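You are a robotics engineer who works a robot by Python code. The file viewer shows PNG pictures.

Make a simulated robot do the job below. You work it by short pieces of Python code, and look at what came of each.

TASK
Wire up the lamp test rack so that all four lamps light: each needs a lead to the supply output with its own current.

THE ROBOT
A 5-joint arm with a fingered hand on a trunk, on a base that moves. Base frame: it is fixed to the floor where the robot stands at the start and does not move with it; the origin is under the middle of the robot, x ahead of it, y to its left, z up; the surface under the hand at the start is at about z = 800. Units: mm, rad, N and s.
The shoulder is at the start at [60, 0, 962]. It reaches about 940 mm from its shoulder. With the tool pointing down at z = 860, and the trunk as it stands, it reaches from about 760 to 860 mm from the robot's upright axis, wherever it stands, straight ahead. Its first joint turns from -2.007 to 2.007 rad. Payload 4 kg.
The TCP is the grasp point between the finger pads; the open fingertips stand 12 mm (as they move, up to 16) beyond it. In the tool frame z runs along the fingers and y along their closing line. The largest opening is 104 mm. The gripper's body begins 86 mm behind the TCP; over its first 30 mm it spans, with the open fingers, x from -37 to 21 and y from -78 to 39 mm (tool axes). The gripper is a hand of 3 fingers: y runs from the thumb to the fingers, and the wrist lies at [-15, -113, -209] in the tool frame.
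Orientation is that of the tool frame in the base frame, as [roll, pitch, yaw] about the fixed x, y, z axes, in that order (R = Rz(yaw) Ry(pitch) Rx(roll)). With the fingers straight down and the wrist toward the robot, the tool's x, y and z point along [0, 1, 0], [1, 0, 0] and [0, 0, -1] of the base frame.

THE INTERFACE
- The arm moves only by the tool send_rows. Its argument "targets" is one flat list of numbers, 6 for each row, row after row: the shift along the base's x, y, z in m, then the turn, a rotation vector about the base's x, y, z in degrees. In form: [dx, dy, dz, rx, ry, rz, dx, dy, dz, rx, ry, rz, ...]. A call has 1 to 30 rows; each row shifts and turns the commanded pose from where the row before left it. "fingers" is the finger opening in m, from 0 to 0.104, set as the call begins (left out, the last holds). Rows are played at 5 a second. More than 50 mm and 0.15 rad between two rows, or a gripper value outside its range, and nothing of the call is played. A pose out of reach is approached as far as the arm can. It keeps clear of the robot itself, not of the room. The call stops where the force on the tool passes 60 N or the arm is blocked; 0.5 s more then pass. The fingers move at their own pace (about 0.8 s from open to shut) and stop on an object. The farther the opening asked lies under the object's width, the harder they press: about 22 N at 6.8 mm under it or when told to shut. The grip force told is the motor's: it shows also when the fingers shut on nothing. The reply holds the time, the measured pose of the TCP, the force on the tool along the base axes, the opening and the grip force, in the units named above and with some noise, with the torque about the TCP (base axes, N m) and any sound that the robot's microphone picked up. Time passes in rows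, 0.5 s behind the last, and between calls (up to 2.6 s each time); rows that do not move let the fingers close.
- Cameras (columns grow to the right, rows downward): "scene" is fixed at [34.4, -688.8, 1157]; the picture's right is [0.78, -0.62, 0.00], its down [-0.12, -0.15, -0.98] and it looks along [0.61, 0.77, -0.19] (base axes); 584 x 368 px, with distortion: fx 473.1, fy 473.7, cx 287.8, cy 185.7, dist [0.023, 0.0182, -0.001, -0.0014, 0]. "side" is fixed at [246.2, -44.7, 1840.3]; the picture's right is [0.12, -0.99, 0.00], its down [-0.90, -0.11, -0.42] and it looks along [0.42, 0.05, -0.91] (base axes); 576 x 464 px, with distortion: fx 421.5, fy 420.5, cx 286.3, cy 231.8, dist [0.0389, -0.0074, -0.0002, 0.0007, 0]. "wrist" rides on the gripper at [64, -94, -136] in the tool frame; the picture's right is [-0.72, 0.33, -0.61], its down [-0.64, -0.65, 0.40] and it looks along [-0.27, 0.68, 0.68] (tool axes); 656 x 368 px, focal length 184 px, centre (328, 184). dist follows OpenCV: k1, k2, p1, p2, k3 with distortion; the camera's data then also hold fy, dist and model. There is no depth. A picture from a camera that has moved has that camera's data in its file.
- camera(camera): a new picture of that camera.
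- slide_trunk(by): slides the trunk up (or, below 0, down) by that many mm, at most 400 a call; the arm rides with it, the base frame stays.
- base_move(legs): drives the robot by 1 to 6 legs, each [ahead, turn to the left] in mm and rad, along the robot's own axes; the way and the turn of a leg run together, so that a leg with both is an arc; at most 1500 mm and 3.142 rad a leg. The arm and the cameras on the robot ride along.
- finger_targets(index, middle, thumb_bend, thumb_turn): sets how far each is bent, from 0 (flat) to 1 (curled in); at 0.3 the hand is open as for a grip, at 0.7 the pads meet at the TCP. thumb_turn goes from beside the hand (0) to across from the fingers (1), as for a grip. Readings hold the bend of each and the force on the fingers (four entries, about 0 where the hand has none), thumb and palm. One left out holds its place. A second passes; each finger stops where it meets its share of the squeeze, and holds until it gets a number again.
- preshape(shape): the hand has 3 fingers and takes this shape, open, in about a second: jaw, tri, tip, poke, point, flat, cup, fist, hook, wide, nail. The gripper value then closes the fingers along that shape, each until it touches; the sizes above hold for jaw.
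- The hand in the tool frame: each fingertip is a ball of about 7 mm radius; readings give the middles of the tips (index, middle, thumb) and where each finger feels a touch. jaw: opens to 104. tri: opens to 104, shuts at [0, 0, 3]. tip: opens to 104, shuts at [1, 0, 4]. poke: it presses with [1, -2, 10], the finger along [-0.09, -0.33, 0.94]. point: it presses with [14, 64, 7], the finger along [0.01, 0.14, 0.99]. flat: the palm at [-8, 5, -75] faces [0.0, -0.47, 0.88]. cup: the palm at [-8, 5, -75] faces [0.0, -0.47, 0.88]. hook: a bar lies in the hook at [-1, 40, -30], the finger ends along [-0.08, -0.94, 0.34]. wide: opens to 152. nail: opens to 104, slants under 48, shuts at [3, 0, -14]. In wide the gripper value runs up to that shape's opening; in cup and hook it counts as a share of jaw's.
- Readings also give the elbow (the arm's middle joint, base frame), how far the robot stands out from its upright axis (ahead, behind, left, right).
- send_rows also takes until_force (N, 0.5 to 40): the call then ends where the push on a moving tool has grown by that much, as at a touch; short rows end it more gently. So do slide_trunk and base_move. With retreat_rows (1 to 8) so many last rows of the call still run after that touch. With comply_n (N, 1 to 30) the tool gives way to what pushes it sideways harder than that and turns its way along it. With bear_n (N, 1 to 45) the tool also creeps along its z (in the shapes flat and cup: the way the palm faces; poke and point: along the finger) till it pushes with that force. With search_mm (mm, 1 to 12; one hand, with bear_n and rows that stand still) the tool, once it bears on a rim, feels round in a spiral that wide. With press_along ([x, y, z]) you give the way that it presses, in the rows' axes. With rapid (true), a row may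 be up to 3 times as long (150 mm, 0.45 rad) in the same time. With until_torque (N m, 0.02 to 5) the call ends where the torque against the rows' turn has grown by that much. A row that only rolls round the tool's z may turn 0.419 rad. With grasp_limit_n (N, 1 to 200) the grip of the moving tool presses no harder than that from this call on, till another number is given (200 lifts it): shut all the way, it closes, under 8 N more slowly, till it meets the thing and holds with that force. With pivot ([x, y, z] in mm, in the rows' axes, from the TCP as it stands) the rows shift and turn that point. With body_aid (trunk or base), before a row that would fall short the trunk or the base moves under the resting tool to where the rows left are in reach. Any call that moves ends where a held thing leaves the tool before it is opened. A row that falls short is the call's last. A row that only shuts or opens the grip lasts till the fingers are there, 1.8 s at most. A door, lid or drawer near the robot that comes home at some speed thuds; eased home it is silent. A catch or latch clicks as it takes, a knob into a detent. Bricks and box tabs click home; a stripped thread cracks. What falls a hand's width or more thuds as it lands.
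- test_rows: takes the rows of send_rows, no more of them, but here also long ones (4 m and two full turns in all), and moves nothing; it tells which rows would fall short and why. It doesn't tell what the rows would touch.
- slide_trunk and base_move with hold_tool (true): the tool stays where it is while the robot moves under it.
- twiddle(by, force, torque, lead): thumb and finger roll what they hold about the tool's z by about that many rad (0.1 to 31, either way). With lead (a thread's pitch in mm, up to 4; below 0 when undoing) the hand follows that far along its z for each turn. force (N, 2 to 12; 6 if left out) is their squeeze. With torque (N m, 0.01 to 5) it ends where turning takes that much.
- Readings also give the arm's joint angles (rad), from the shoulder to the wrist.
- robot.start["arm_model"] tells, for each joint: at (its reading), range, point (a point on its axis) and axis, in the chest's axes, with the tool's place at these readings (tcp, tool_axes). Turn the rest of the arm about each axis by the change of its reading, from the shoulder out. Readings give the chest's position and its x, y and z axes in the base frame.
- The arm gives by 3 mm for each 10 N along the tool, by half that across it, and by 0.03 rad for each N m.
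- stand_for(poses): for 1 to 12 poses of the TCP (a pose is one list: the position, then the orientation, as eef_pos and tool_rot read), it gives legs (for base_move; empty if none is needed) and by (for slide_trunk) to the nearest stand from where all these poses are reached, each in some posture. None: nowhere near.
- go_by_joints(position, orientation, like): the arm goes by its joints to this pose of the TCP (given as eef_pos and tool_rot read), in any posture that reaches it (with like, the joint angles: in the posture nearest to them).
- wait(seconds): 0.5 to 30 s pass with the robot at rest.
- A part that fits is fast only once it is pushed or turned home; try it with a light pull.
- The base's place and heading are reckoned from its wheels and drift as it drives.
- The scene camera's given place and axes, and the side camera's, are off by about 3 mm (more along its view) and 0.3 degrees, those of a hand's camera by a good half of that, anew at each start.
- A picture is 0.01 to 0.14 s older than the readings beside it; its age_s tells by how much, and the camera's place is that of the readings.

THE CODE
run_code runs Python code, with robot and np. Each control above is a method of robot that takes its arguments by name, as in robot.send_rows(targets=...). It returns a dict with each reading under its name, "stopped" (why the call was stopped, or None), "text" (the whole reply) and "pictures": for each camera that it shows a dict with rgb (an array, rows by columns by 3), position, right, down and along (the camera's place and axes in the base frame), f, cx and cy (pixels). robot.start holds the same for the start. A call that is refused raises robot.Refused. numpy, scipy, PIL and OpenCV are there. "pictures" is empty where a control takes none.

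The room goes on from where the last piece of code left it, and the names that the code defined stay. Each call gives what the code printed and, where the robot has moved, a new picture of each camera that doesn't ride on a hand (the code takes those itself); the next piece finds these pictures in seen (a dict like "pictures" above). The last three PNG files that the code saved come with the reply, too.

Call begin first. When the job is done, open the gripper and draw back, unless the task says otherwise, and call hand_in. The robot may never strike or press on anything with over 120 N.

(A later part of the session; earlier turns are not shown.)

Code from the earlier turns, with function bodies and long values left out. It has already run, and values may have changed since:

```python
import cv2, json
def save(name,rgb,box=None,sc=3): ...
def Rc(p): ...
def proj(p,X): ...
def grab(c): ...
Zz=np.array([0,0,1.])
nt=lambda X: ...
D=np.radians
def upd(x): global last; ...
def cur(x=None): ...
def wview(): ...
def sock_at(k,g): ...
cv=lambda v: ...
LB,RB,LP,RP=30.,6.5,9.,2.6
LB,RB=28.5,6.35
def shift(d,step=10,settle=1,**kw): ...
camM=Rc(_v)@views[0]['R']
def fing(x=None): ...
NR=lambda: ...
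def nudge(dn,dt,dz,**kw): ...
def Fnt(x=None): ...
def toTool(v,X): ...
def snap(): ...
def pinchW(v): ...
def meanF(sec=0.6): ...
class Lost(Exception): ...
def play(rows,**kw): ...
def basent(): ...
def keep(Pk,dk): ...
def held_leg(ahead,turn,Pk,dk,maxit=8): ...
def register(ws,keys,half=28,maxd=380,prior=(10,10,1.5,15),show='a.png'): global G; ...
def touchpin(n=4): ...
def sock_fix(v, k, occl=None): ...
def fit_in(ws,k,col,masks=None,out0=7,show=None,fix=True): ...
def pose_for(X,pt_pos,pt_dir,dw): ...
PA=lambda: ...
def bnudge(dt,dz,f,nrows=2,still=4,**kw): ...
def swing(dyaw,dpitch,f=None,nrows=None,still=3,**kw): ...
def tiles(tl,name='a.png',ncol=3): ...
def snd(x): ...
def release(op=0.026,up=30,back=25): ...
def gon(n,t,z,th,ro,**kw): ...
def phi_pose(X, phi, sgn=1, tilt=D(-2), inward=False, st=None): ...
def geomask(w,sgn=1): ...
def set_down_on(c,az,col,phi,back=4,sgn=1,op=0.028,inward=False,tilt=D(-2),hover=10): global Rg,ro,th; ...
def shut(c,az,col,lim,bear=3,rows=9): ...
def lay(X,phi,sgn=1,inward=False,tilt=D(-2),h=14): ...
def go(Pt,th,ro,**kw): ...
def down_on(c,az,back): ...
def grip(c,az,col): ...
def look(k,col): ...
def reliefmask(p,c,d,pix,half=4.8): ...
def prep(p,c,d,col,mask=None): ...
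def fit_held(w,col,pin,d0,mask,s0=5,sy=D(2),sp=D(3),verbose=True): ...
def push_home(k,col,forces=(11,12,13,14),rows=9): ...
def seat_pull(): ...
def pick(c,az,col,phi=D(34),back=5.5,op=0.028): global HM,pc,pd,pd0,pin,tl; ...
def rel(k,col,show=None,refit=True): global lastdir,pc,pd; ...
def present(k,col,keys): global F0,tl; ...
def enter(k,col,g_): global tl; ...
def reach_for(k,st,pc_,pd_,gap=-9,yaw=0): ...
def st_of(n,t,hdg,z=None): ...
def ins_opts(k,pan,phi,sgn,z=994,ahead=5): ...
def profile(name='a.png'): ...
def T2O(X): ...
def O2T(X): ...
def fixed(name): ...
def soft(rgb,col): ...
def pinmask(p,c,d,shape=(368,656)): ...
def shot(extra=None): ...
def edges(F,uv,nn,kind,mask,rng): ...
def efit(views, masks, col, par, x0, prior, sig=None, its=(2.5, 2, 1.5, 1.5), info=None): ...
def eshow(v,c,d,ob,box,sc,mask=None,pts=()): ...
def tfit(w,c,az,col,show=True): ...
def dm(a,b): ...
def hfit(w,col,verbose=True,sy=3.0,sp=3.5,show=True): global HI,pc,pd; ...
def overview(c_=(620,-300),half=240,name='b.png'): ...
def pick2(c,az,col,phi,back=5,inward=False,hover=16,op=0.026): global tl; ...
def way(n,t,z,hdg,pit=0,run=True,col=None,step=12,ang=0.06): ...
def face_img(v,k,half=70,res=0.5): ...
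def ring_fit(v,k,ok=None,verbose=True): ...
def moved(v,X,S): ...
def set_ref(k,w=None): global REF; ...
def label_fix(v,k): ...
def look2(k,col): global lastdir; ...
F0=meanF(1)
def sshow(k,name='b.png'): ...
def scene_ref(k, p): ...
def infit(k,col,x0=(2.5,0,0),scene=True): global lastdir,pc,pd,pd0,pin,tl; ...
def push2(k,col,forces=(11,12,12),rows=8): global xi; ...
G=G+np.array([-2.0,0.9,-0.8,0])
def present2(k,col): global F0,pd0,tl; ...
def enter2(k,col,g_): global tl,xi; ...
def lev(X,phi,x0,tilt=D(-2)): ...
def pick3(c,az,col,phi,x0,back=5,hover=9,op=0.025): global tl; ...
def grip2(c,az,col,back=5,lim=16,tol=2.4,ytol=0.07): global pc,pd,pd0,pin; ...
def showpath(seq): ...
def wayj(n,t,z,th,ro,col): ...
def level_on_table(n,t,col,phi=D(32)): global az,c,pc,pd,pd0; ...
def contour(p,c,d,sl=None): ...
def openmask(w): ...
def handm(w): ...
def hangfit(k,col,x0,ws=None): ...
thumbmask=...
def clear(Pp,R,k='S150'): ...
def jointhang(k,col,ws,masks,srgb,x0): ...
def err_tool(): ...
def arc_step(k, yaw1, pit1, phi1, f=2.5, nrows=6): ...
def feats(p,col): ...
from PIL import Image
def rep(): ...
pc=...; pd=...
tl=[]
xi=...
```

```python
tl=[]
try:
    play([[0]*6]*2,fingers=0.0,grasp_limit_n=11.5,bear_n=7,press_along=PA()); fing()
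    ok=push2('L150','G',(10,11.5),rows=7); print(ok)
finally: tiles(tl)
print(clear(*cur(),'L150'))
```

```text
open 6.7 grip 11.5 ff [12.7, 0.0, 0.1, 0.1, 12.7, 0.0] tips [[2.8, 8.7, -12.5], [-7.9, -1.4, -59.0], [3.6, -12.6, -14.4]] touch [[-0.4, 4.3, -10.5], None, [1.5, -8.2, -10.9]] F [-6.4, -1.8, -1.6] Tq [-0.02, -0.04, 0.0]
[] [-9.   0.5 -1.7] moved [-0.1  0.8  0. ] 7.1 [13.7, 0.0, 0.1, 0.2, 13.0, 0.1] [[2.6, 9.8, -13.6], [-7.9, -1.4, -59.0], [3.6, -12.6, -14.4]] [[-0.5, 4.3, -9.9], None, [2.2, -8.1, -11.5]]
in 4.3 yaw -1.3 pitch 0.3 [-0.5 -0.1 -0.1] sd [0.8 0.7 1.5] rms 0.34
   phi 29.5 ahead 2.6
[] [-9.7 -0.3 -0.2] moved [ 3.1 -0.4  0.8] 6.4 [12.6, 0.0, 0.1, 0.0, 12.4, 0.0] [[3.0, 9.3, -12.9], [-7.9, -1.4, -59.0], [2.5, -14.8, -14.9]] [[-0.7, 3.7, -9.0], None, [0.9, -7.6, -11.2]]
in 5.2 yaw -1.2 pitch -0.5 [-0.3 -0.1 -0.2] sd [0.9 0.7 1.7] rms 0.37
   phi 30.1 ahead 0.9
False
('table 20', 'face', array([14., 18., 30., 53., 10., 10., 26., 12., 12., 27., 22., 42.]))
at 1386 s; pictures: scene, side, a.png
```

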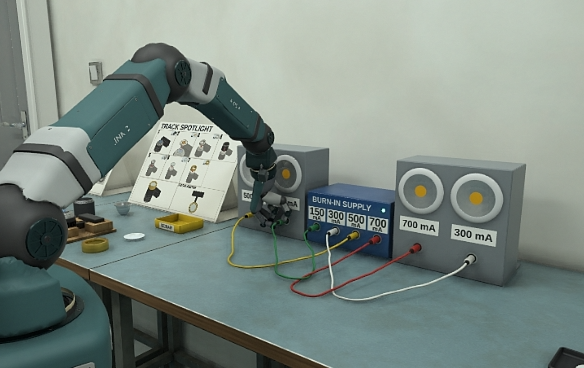

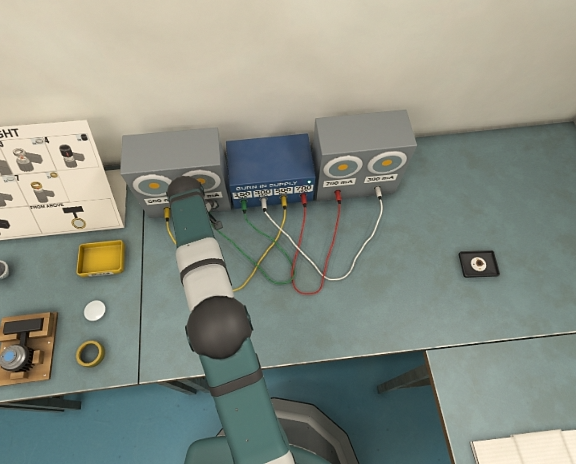

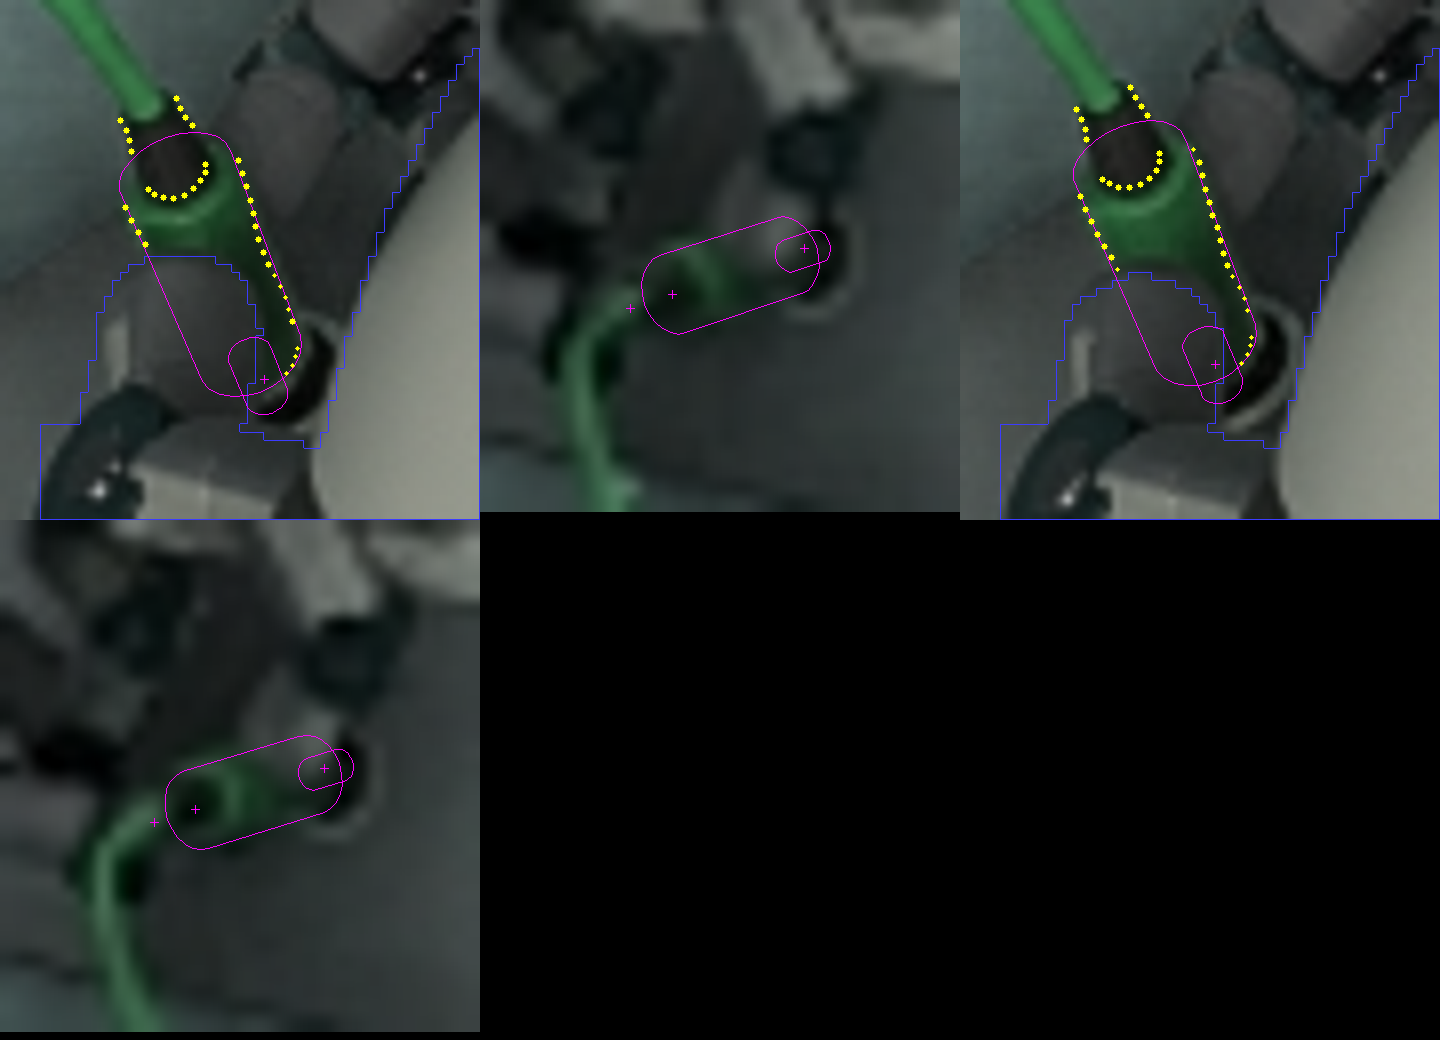

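```python
tl=[]
PIN2=np.array([3.2,0.5,-14.3])
try:
    for i in range(4):
        F=meanF()-F0; print(F.round(1))
        if F[0]>-1.5: break
        nudge(-min(2.0,abs(F[0])*0.25),0,0,settle=1)
    play([[0]*6]*3,fingers=0.0,grasp_limit_n=6); play([[0]*6]*3,fingers=0.012); play([[0]*6]*3,fingers=0.019); fing()
    x_,c_,d_,v_=hangfit('L150','G',(5,0,0))
    pct=toTool(v_,c_); pdt=camM.T@Rc(v_)@d_; print(pct,pdt,'phi %.1f'%np.degrees(np.arctan2(pdt[2],-pdt[0])),'target-pinch',pct-pdt*6.5-PIN2)
finally: tiles(tl)
```

```text
[-9.3 -1.4 -1.3]
[-3.6 -1.2  0.8]
[ 0.4 -2.6  1.6]
open 18.1 grip 0.0 ff [0.0, 0.0, 0.0, 0.0, 0.0, 0.0] tips [[3.1, 16.9, -13.0], [-9.1, -4.2, -46.2], [3.2, -17.2, -14.9]] touch None F [-0.9, -0.2, 0.6] Tq [0.01, -0.01, 0.01]
in 6.4 yaw -3.5 pitch 5.0 [-0.4 -0.8 -0.1] sd [0.5 0.7 1.4] rms 0.42 [-0.1  0.9 -0.3] (2730, 0.25) centre [-16.7   0.5  -2.3]
[ 1.21  2.38 -8.33] [-0.88 -0.17  0.45] phi 27.0 target-pinch [3.72 3.   3.07]
at 1393 s; pictures: scene, side, a.png
```

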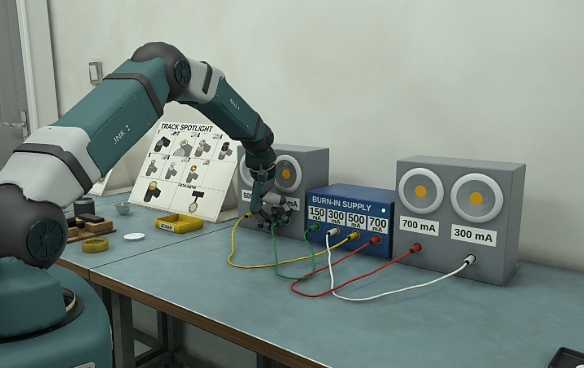

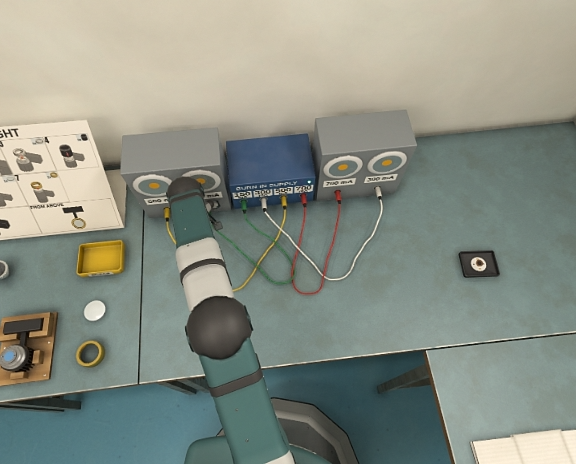

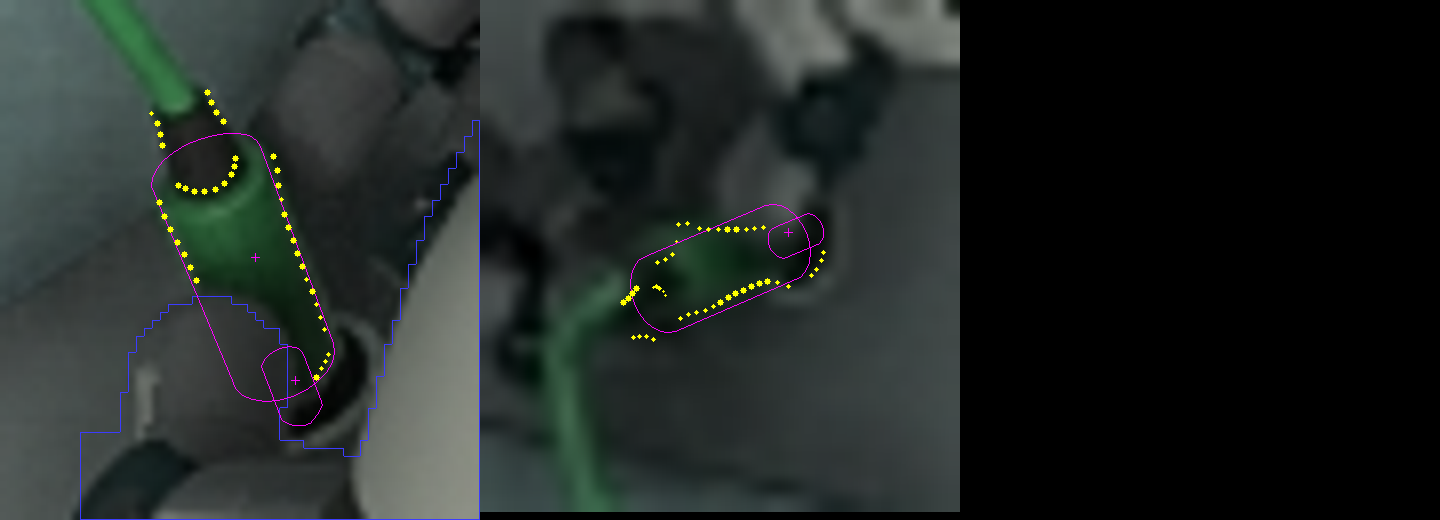

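```python
def wfit(k,col,x0,sin=0.8):
    w=wview(); v=label_fix(cv(w),k); S=sock_at(k,G); n=NR(); t=np.cross(Zz,n)
    dd=lambda x:(n*np.cos(D(x[1]))+t*np.sin(D(x[1])))*np.cos(D(x[2]))+Zz*np.sin(D(x[2]))
    cc=lambda x:S+t*x[3]+Zz*x[4]-dd(x)*(LB/2+LP-x[0])
    inf={}; m=thumbmask(w)
    x=efit([v],[m],col,lambda x,i:(v,cc(x),dd(x)),[*x0,0,0],lambda x:np.r_[(x[0]-x0[0])/sin,x[1]/4,(x[2]-2)/3,x[3:5]/0.35],its=(3,2,1.5,1.5),info=inf)
    pct=toTool(v,cc(x)); pdt=camM.T@Rc(v)@dd(x)
    print('in %.1f yaw %.1f pitch %.1f'%tuple(x[:3]),x[3:].round(1),'rms %.2f'%inf['rms'],'tool',pct,'phi %.1f'%np.degrees(np.arctan2(pdt[2],-pdt[0])))
    uu=proj(v,cc(x))[0].astype(int); tl.append(eshow(v,cc(x),dd(x),inf['obs'][0],(uu[0]-30,uu[1]-33,uu[0]+30,uu[1]+32),8,m,[S,pinchW(v)]))
    return x,pct,pdt
tl=[]
try:
    x_,pct,pdt=wfit('L150','G',(5.3,-1,2)); e=pct-pdt*6.0-PIN2; print('shift in tool',e); assert np.linalg.norm(e)<8
    shift(cur()[1]@e,step=1.5,settle=2); fing()
    x_,pct,pdt=wfit('L150','G',(5.3,x_[1],x_[2])); e=pct-pdt*6.0-PIN2; print('left',e)
    if np.linalg.norm(e)>1.2:
        shift(cur()[1]@e*0.7,step=1.5,settle=2); x_,pct,pdt=wfit('L150','G',(5.3,x_[1],x_[2])); e=pct-pdt*6.0-PIN2; print('left',e)
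    F0=meanF(0.6); print('F0',F0)
    if np.linalg.norm(e)<2:
        play([[0]*6]*8,fingers=0.0,grasp_limit_n=7); fing(); print((meanF()-F0).round(1))
        pin=PIN2.copy(); pc,pd=pct,pdt; xi=infit('L150','G',tuple(x_[:3]))
finally: tiles(tl)
print(clear(*cur(),'L150'))
```

```text
in 5.2 yaw -2.4 pitch 2.7 [-0.3 -0.3] rms 0.42 tool [ 2.06  1.61 -9.81] phi 28.1
shift in tool [4.11 1.91 1.69]
open 18.1 grip 0.0 ff [0.0, 0.0, 0.0, 0.0, 0.0, 0.0] tips [[3.1, 16.9, -13.0], [-9.1, -4.2, -46.2], [3.2, -17.2, -14.9]] touch None F [-0.6, 0.7, 0.1] Tq [0.0, -0.01, 0.03]
in 5.1 yaw -2.2 pitch 1.5 [-0.5 -0.3] rms 0.38 tool [ -0.67  -0.34 -12.76] phi 29.0
left [ 1.33 -0.13 -1.35]
in 5.2 yaw -2.7 pitch 2.1 [-0.6 -0.2] rms 0.39 tool [ -3.03  -0.31 -11.72] phi 28.8
left [-1.01 -0.02 -0.28]
F0 [-0.41 -0.    0.  ]
open 7.9 grip 6.6 ff [6.1, 0.1, 0.0, 0.0, 7.3, 0.1] tips [[3.8, 10.0, -14.5], [-9.5, -3.3, -57.7], [3.5, -13.8, -15.4]] touch [[4.7, 5.4, -15.5], None, [1.3, -8.0, -14.6]] F [0.9, -1.0, 1.0] Tq [0.01, 0.0, -0.04]
[ 0.4 -2.2  0.2]
in 5.3 yaw -4.1 pitch 4.3 [-0.8 -0.2 -0.1] sd [0.9 0.9 1.9] rms 0.35
   phi 27.8 ahead 6.6
('table 16', 'face', array([18., 22., 34., 57., 14., 14., 30., 16., 16., 31., 26., 45.]))
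at 1398 s; pictures: scene, side, a.png
```

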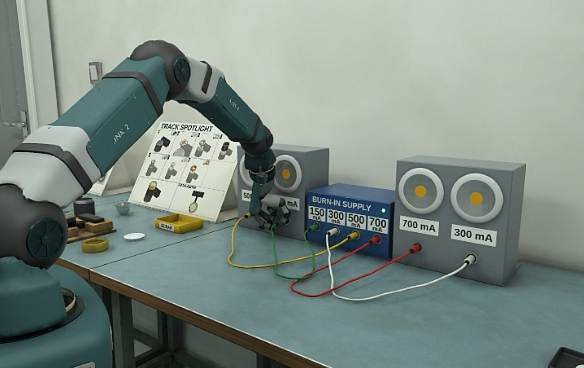

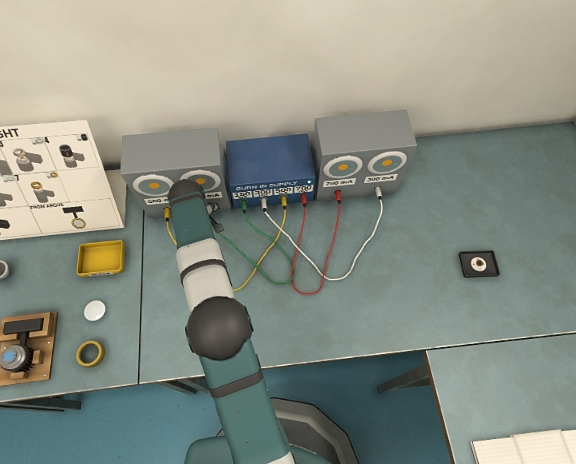

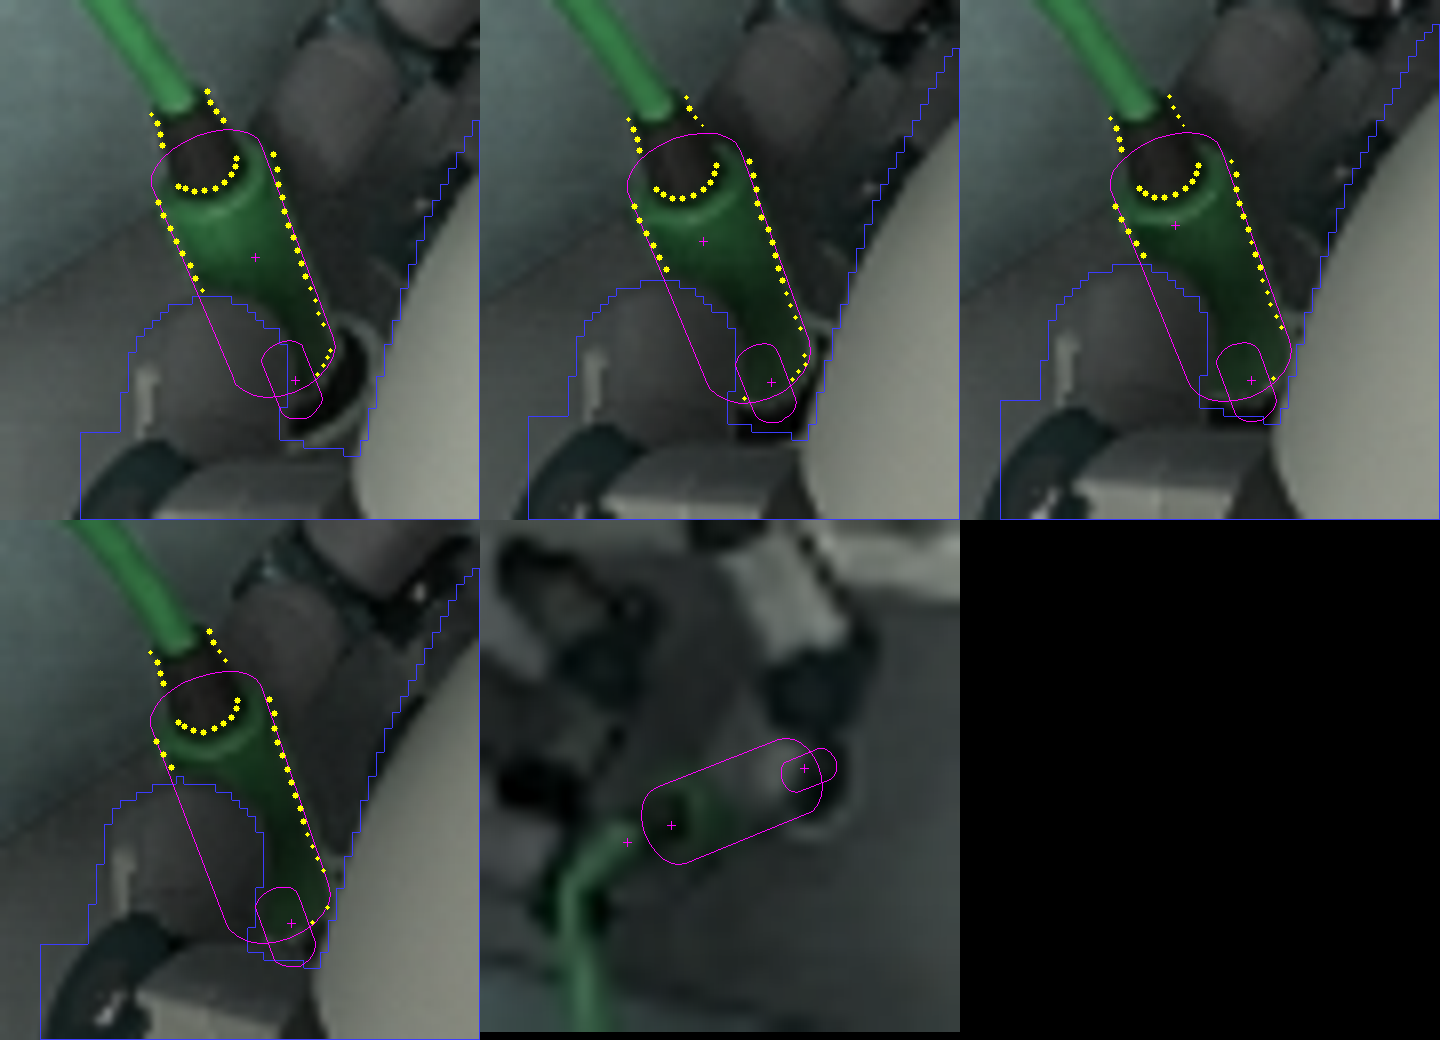

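```python
tl=[]
try:
    nudge(0,-1.5,1.0,settle=2); print((meanF()-F0).round(1))
    play([[0]*6]*4,fingers=0.0,grasp_limit_n=16,bear_n=4,press_along=PA()); fing(); print((Fnt()-F0).round(1)); xi=infit('L150','G',(5.3,-1,2))
    if abs(xi[1])<3.5 and abs(xi[2]-1.5)<3.5:
        ok=push2('L150','G',(11,12),rows=8); print(ok)
finally: tiles(tl)
print(clear(*cur(),'L150'))
```

```text
[-1.7 -0.5  0.1]
open 6.8 grip 15.7 ff [14.2, 0.1, 0.0, 0.0, 16.0, 0.0] tips [[5.9, 8.7, -14.2], [-8.9, -2.4, -58.4], [3.2, -12.8, -16.2]] touch [[5.6, 5.3, -15.4], None, [2.4, -7.7, -16.3]] F [-1.8, -2.9, 0.2] Tq [0.03, -0.04, 0.04]
[-2.  -2.4  0.2]
in 4.4 yaw -1.7 pitch -0.6 [-0.6 -0.2 -0.3] sd [0.9 0.8 1.5] rms 0.34
   phi 30.5 ahead 4.3
[] [-7.7  0.1 -0.8] moved [ 1.8  1.5 -1. ] 6.5 [17.0, 0.1, 0.0, 0.0, 15.6, 0.0] [[3.9, 9.2, -13.7], [-8.3, -1.8, -58.8], [4.5, -12.3, -15.2]] [[4.2, 5.0, -15.6], None, [2.9, -7.6, -15.9]]
in 6.7 yaw -4.3 pitch 1.9 [-0.6 -0.2 -0.1] sd [0.8 0.8 1.7] rms 0.35
   phi 30.2 ahead 4.6
['heard: snap'] [-8.9  0.1 -0.7] moved [ 0.6  0.1 -0.2] 6.5 [17.2, 0.1, 0.1, 0.1, 15.8, 0.0] [[3.9, 9.2, -13.7], [-8.3, -1.8, -58.8], [4.5, -12.3, -15.2]] [[4.2, 5.1, -15.1], None, [3.2, -8.5, -16.3]]
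in 8.8 yaw -3.7 pitch 1.4 [-0.5 -0.1 -0.1] sd [0.8 0.9 1.7] rms 0.35
   phi 30.1 ahead 4.5
True
('table 17', 'face', array([13., 17., 30., 52., 10., 10., 26., 11., 12., 26., 22., 42.]))
at 1404 s; pictures: scene, side, a.png
```

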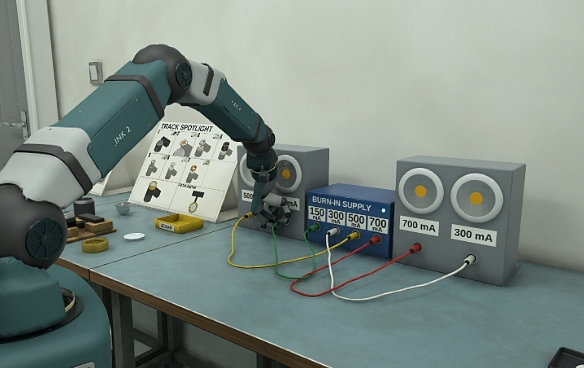

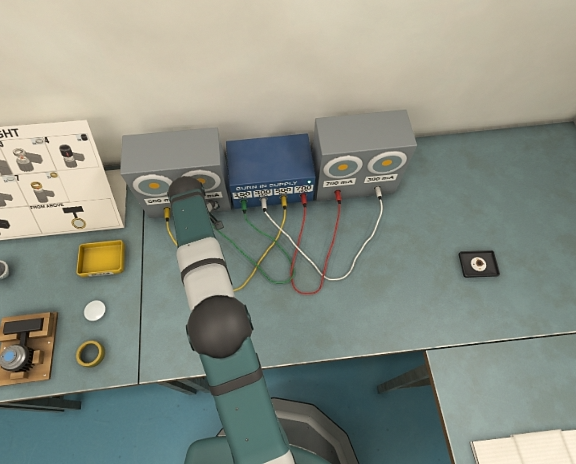

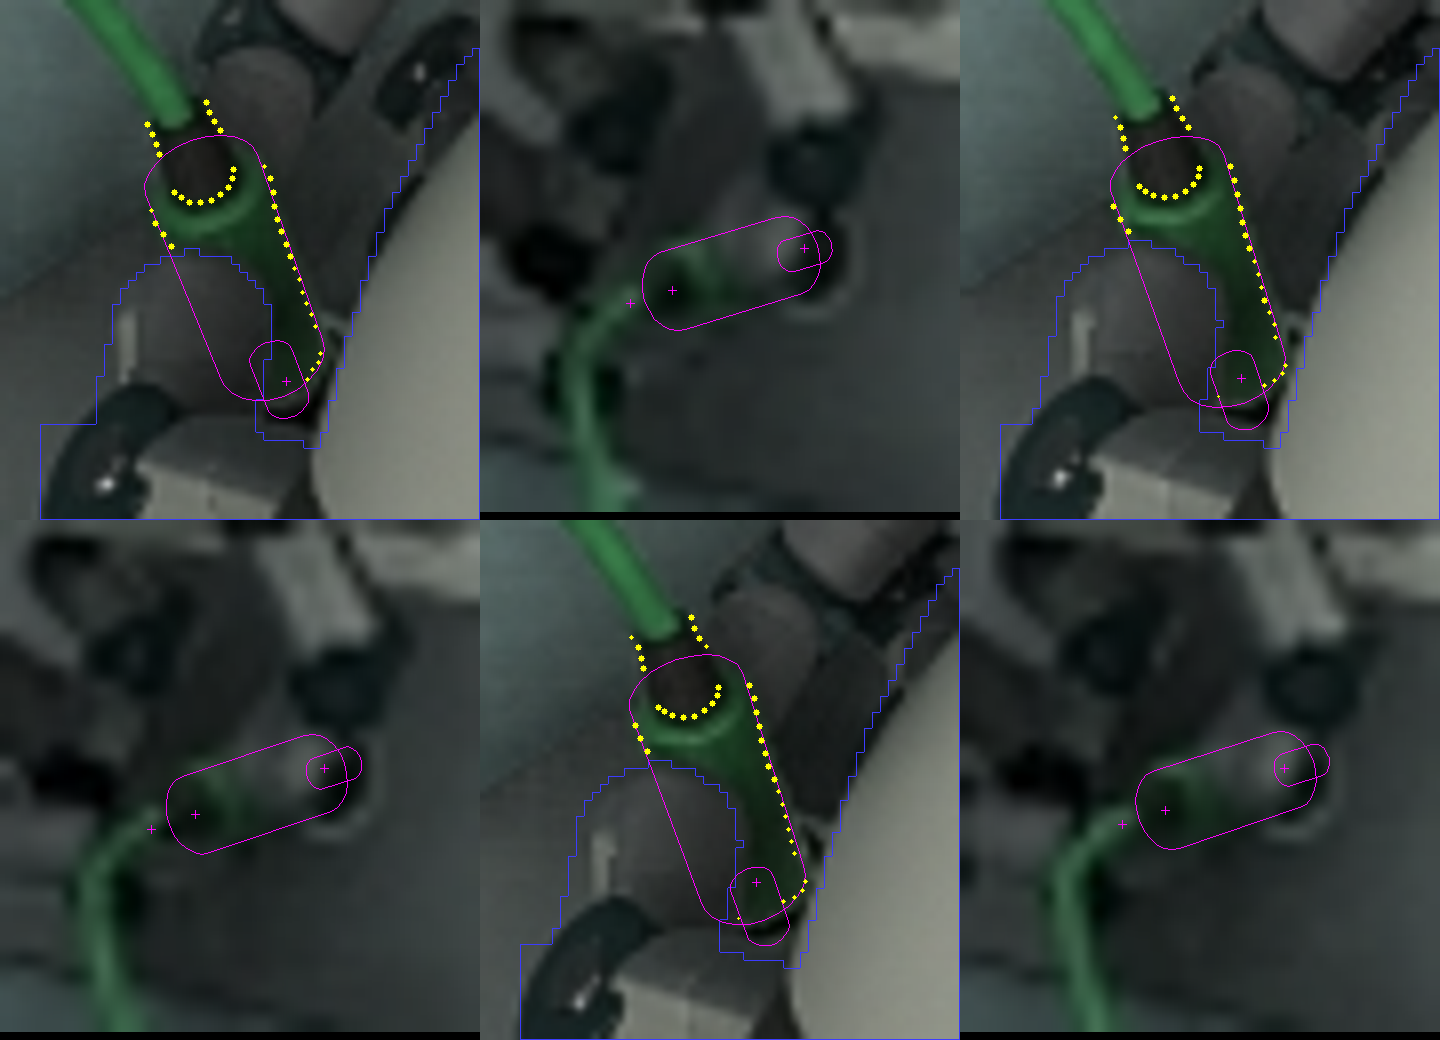

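```python
tl=[]
try:
    p0=cur()[0]; x=play([[0]*6]*8,bear_n=12,press_along=PA()); print('seat',snd(x),(Fnt()-F0).round(1),nt(cur()[0]-p0).round(1)); xi=infit('L150','G',tuple(xi[:3])); p1=cur()[0]
    for i in range(14):
        x=nudge(-1.0,0,0,settle=1); F=meanF()-F0; print(F.round(1),nt(cur()[0]-p1).round(1),snd(x))
        if F[0]>1.6: break
    xi=infit('L150','G',tuple(xi[:3]))
    x=play([[0]*6]*8,bear_n=8,press_along=PA()); print('reseat',snd(x),(Fnt()-F0).round(1),nt(cur()[0]-p1).round(1)); xi=infit('L150','G',tuple(xi[:3]))
    for i in range(5):
        F=meanF()-F0
        if F[0]>-2.2: break
        nudge(-1.0,0,0,settle=1)
    print(F.round(1)); fing()
finally: tiles(tl)
```

```text
seat [] [-11.2  -0.3  -2.1] [0.2 0.1 0. ]
in 11.8 yaw -6.3 pitch 9.0 [-0.6  0.   1.2] sd [0.6 0.9 1.7] rms 0.38
   phi 25.5 ahead 6.4
[-8.8 -0.4 -0.3] [-0.5 -0.3 -0.1] []
[-9.  -0.9  0.6] [-0.5 -0.3  0. ] []
[-6.7 -1.7 -0.2] [-0.8 -0.1 -0.3] []
[-4.6 -1.8  1.4] [ 0.3 -1.6 -0.2] []
[-2.3 -2.   0.5] [ 0.1 -1.5  0. ] []
[-0.6 -2.3  0.3] [-0.5 -1.5 -0.9] []
[ 1.7 -0.4  0.7] [-2.6 -0.8 -0.3] []
in 8.4 yaw -2.6 pitch 1.0 [-0.9 -0.2 -0.1] sd [0.9 0.9 1.9] rms 0.35
   phi 29.7 ahead 6.6
reseat [] [-9.2 -1.1  0. ] [ 0.2 -1.   0.3]
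in 8.6 yaw -2.4 pitch 1.3 [-0.5 -0.2 -0.2] sd [0.9 0.8 1.8] rms 0.36
   phi 29.3 ahead 4.9
[-2.1 -2.5 -0.1]
open 6.0 grip 16.3 ff [14.1, 0.0, 0.0, 0.0, 15.6, 0.0] tips [[3.9, 9.2, -13.7], [-8.3, -1.8, -58.8], [3.9, -12.8, -15.1]] touch [[3.6, 4.7, -15.4], None, [1.4, -8.3, -15.0]] F [-1.8, -3.0, -0.1] Tq [0.05, -0.05, 0.0]
at 1420 s; pictures: scene, side, a.png
```

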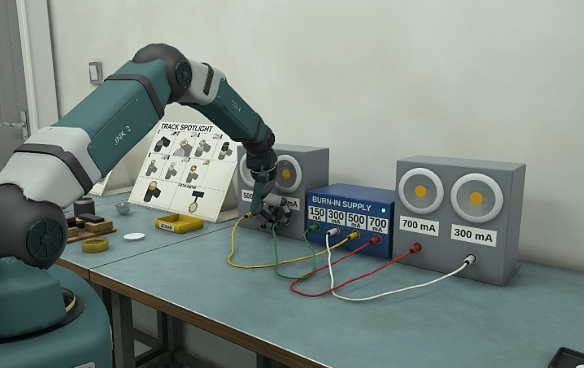

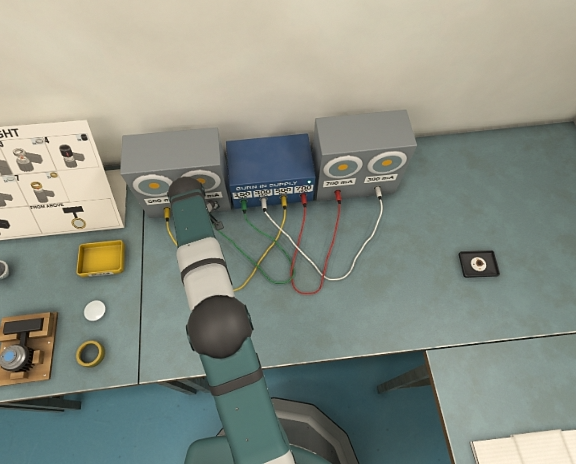

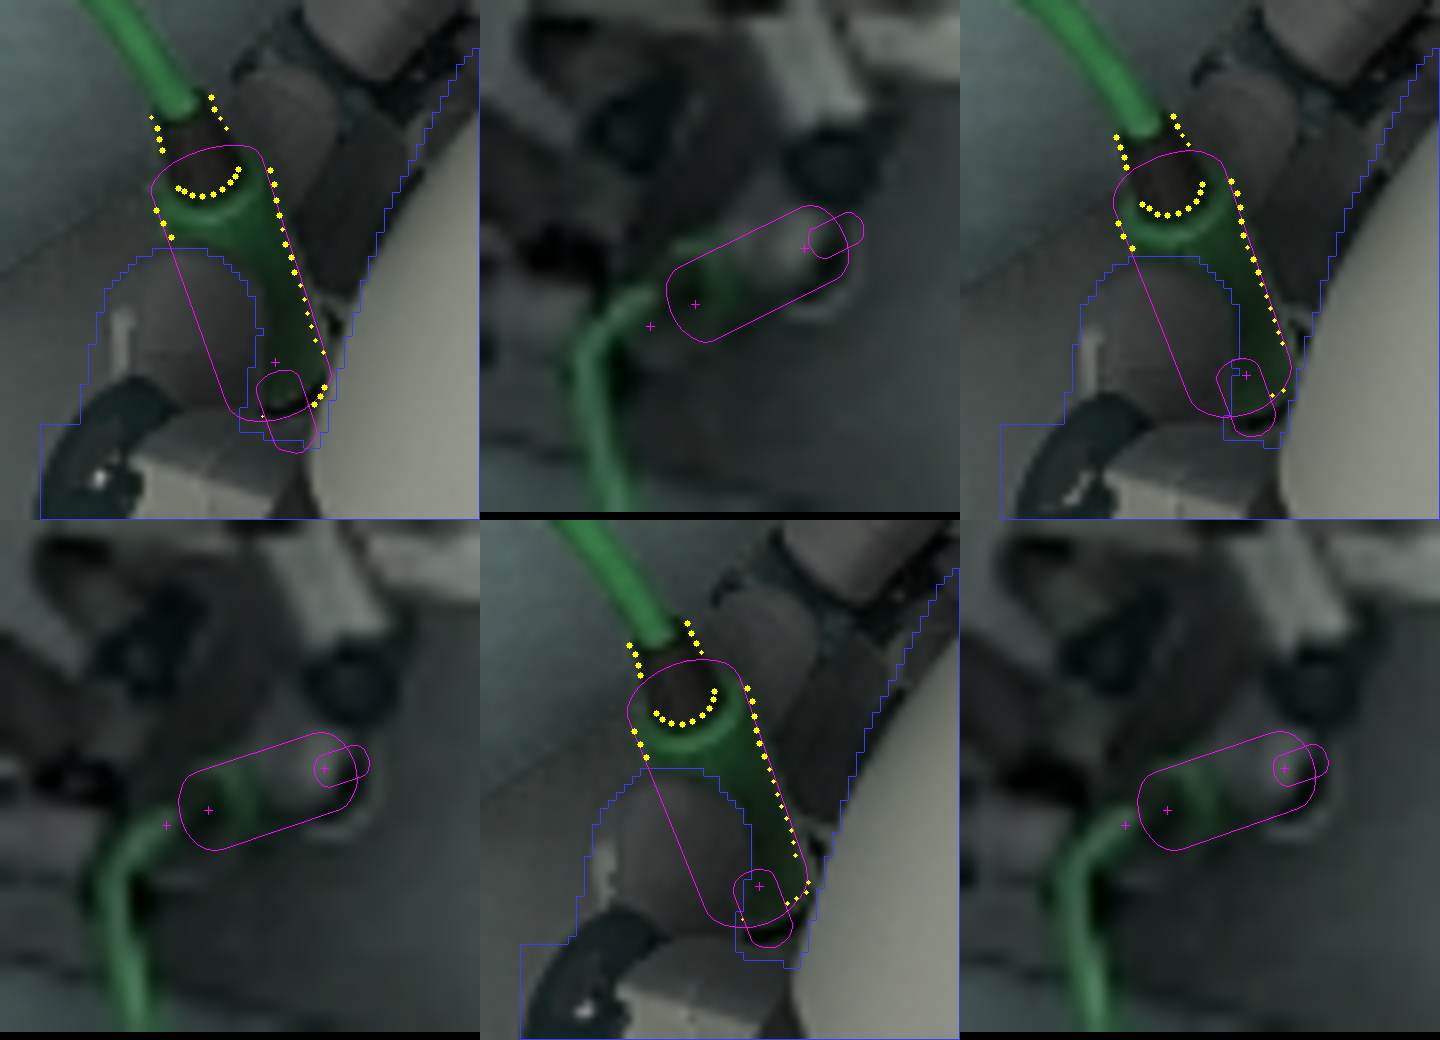

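```python
play([[0]*6]*2,fingers=0.0,grasp_limit_n=6)
release(op=0.022); fing()
shift(-NR()*60+Zz*40,step=12,settle=2); print(nt(cur()[0]))
w=wview(); Image.fromarray(cv2.resize(w['rgb'],None,fx=2,fy=2,interpolation=cv2.INTER_CUBIC)).save('a.png')
sc_=fixed('scene'); save('b.png',sc_['rgb'],(225,135,535,310),5)
sd_=fixed('side'); save('c.png',sd_['rgb'],(110,100,430,310),5)
```

```text
open 21.2 grip 0.1 ff [0.0, 0.0, 0.1, 0.0, 0.0, 0.0] tips [[2.0, 18.5, -12.4], [-8.4, -3.7, -47.1], [2.1, -19.2, -15.0]] touch None F [0.2, 0.6, -0.3] Tq [0.02, 0.0, 0.01]
[676.25  59.3  913.6 ]
at 1428 s; pictures: scene, side, a.png, b.png, c.png
```

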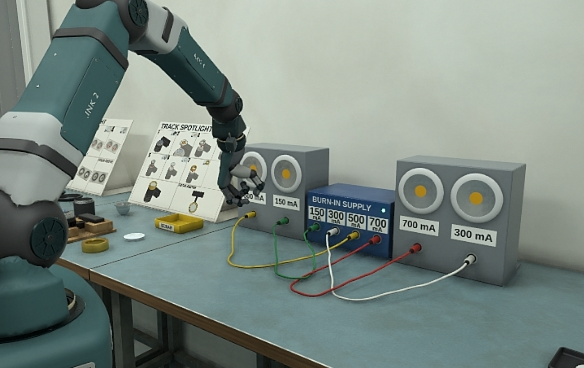

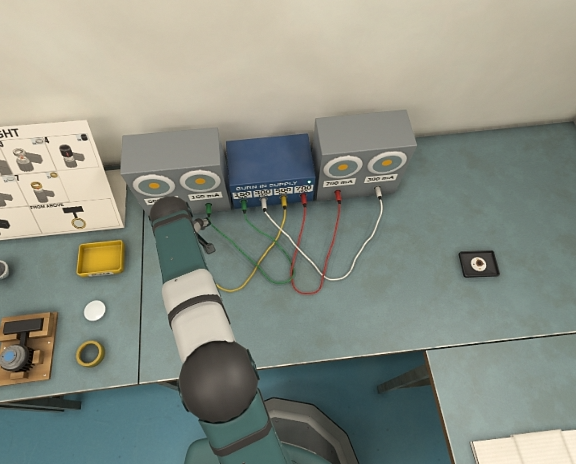

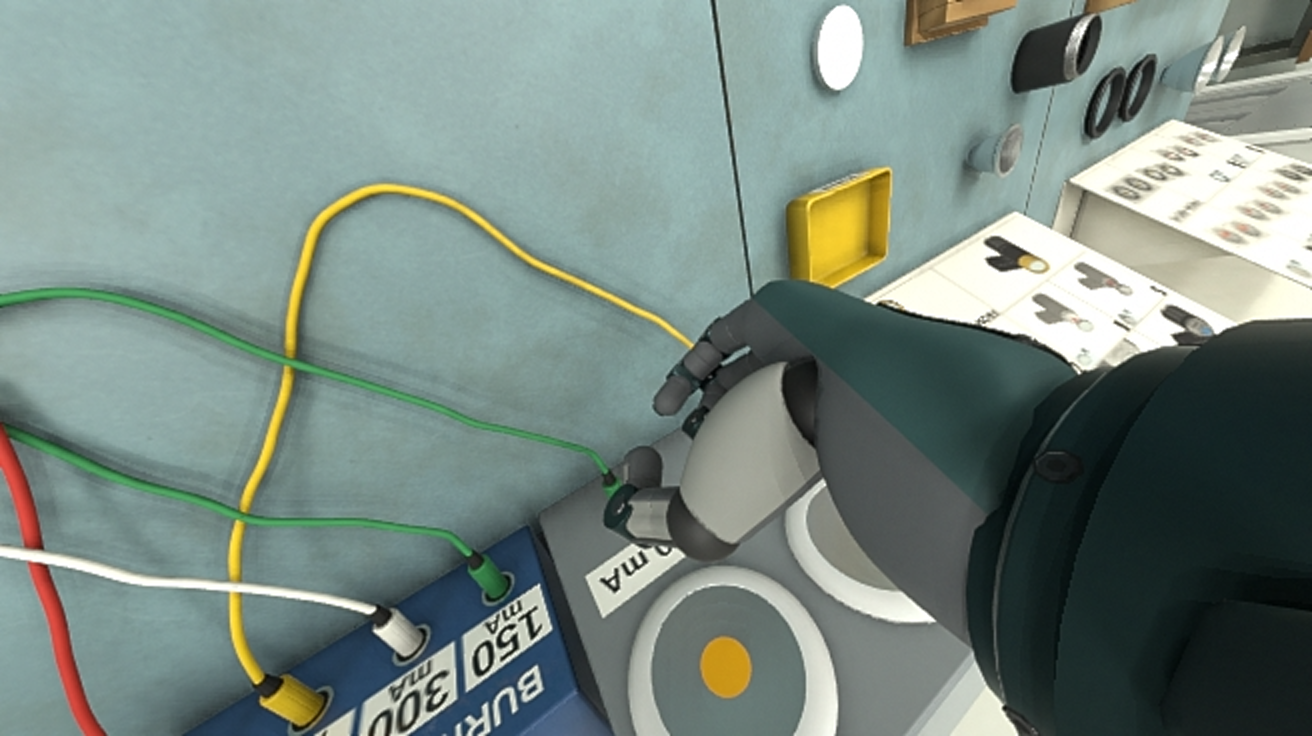

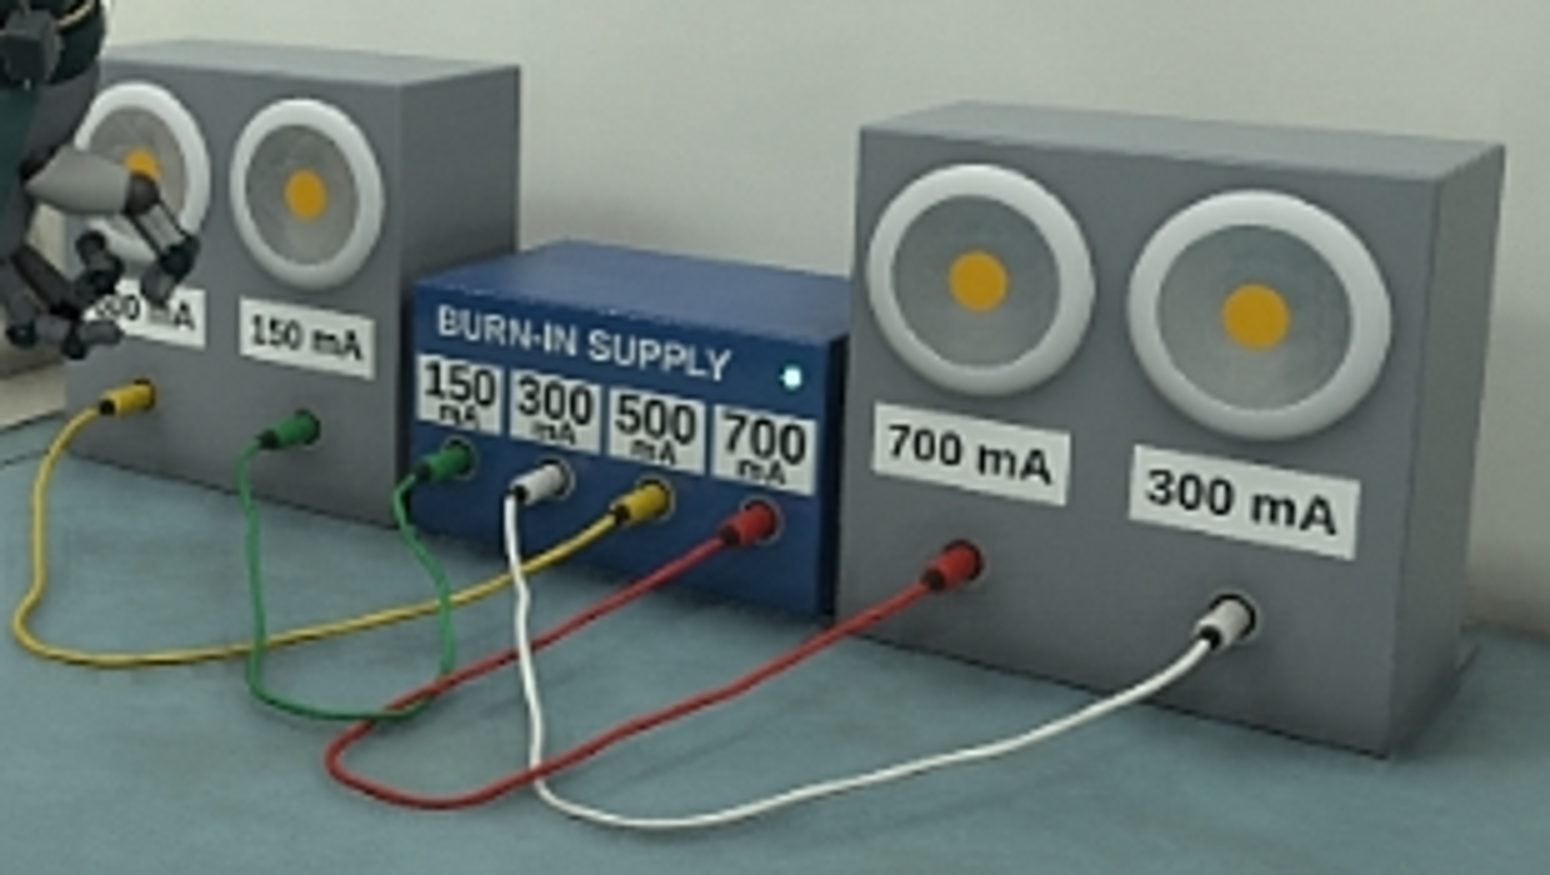

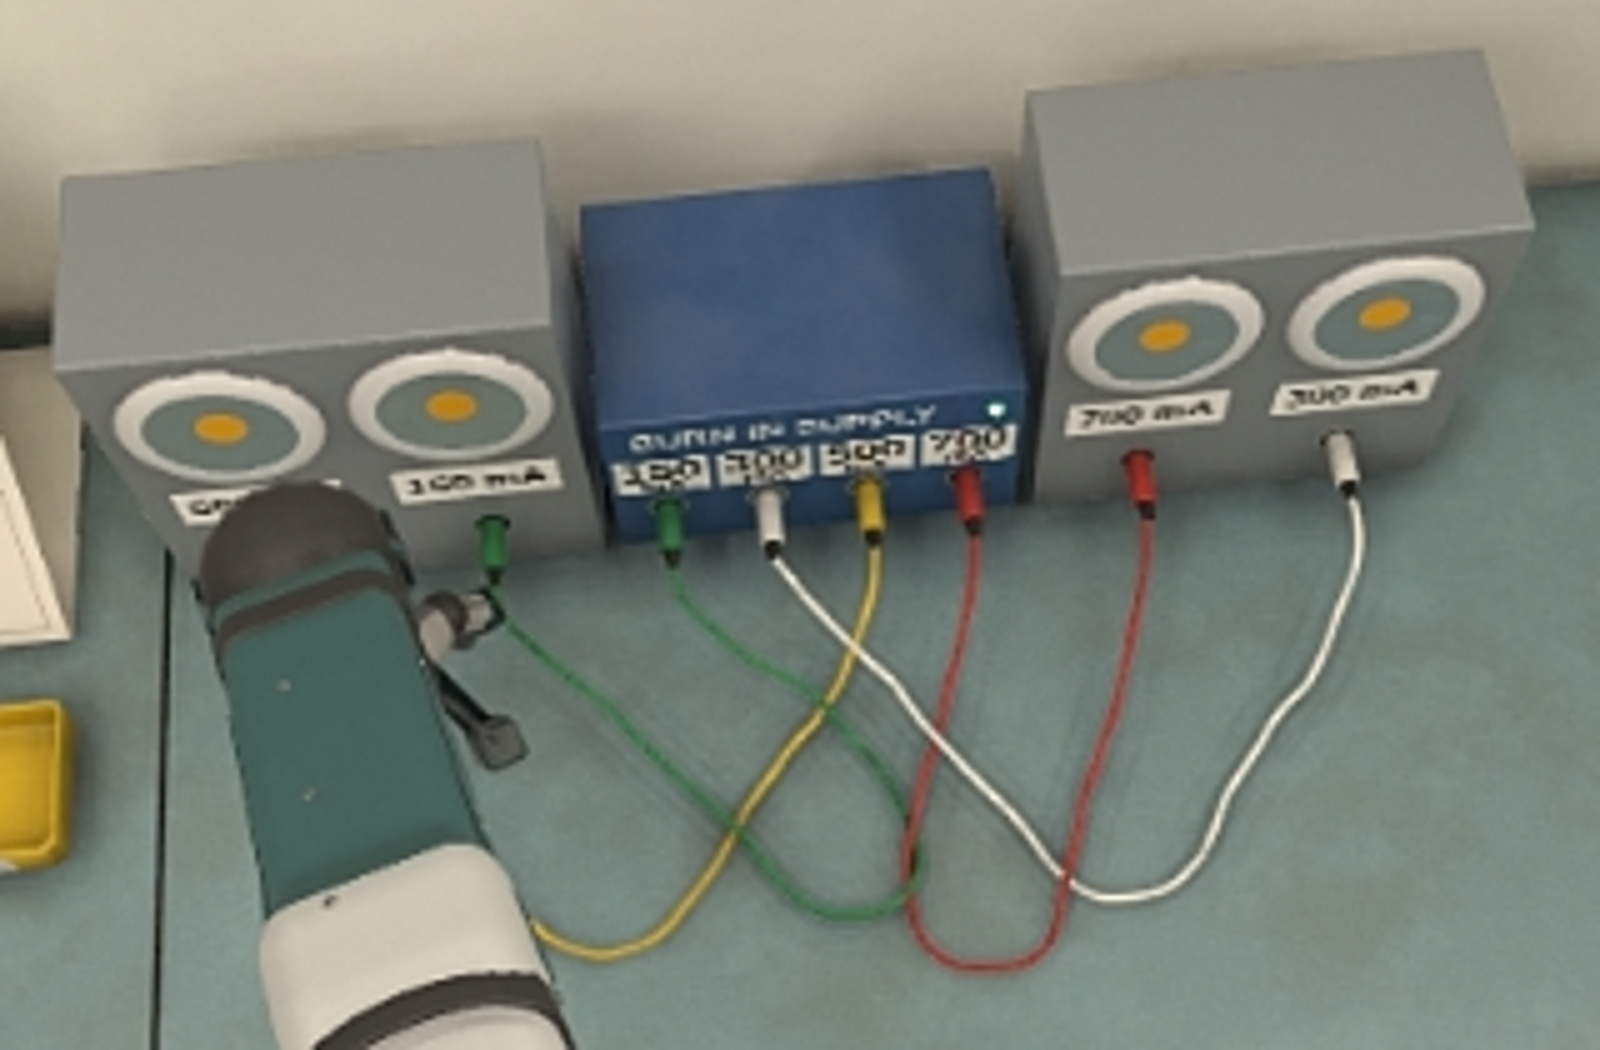

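```python
shift(-NR()*70+Zz*50,step=14,settle=2); print(nt(cur()[0]))
upd(robot.wait(seconds=10))
s0=robot.start['pictures']; print(s0.keys())
now={k:np.mean([grab(k)['rgb'].astype(float) for i in range(4)],0) for k in ('scene','side')}
pts={'scene':[(253,168),(286,174),(420,191),(476,198)],'side':[(154,186),(200,181),(343,167),(387,163)]}
for k in pts:
    a=s0[k]['rgb'].astype(float); b=now[k]
    for (u,v) in pts[k]:
        print(k,(u,v),'centre',a[v-1:v+2,u-1:u+2].mean((0,1)).round(),b[v-1:v+2,u-1:u+2].mean((0,1)).round(),'reflector',a[v-1:v+2,u+7:u+9].mean((0,1)).round(),b[v-1:v+2,u+7:u+9].mean((0,1)).round())
    print(k,'wall',a[30:60,450:500].mean((0,1)).round(),b[30:60,450:500].mean((0,1)).round())
im=np.vstack([s0['scene']['rgb'][130:320,220:540],now['scene'][130:320,220:540].astype(np.uint8)])
Image.fromarray(cv2.resize(im,None,fx=4,fy=4,interpolation=cv2.INTER_CUBIC)).save('a.png')
im=np.hstack([s0['side']['rgb'],now['side'].astype(np.uint8)]); Image.fromarray(cv2.resize(im,None,fx=1.6,fy=1.6,interpolation=cv2.INTER_CUBIC)).save('b.png')
```

```text
[609.04  59.06 963.5 ]
dict_keys(['scene', 'wrist', 'side'])
scene (253, 168) centre [174. 133.  28.] [176. 135.  28.] reflector [122. 128. 117.] [122. 128. 118.]
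scene (286, 174) centre [172. 131.  23.] [173. 132.  23.] reflector [119. 125. 116.] [116. 122. 114.]
scene (420, 191) centre [172. 131.  23.] [169. 129.  22.] reflector [100. 108.  98.] [ 99. 106.  99.]
scene (476, 198) centre [169. 130.  23.] [169. 130.  23.] reflector [104. 110.  96.] [102. 108.  95.]
scene wall [161. 171. 160.] [189. 199. 186.]
side (154, 186) centre [185. 132.  33.] [192. 137.  33.] reflector [102. 112. 106.] [105. 116. 108.]
side (200, 181) centre [191. 134.  24.] [190. 134.  25.] reflector [110. 116. 104.] [103. 115. 105.]
side (343, 167) centre [190. 135.  31.] [187. 133.  31.] reflector [108. 118. 113.] [103. 114. 109.]
side (387, 163) centre [184. 134.  38.] [184. 134.  37.] reflector [104. 116. 110.] [103. 115. 110.]
side wall [190. 183. 162.] [192. 184. 163.]
at 1440 s; pictures: scene, side, a.png, b.png
```

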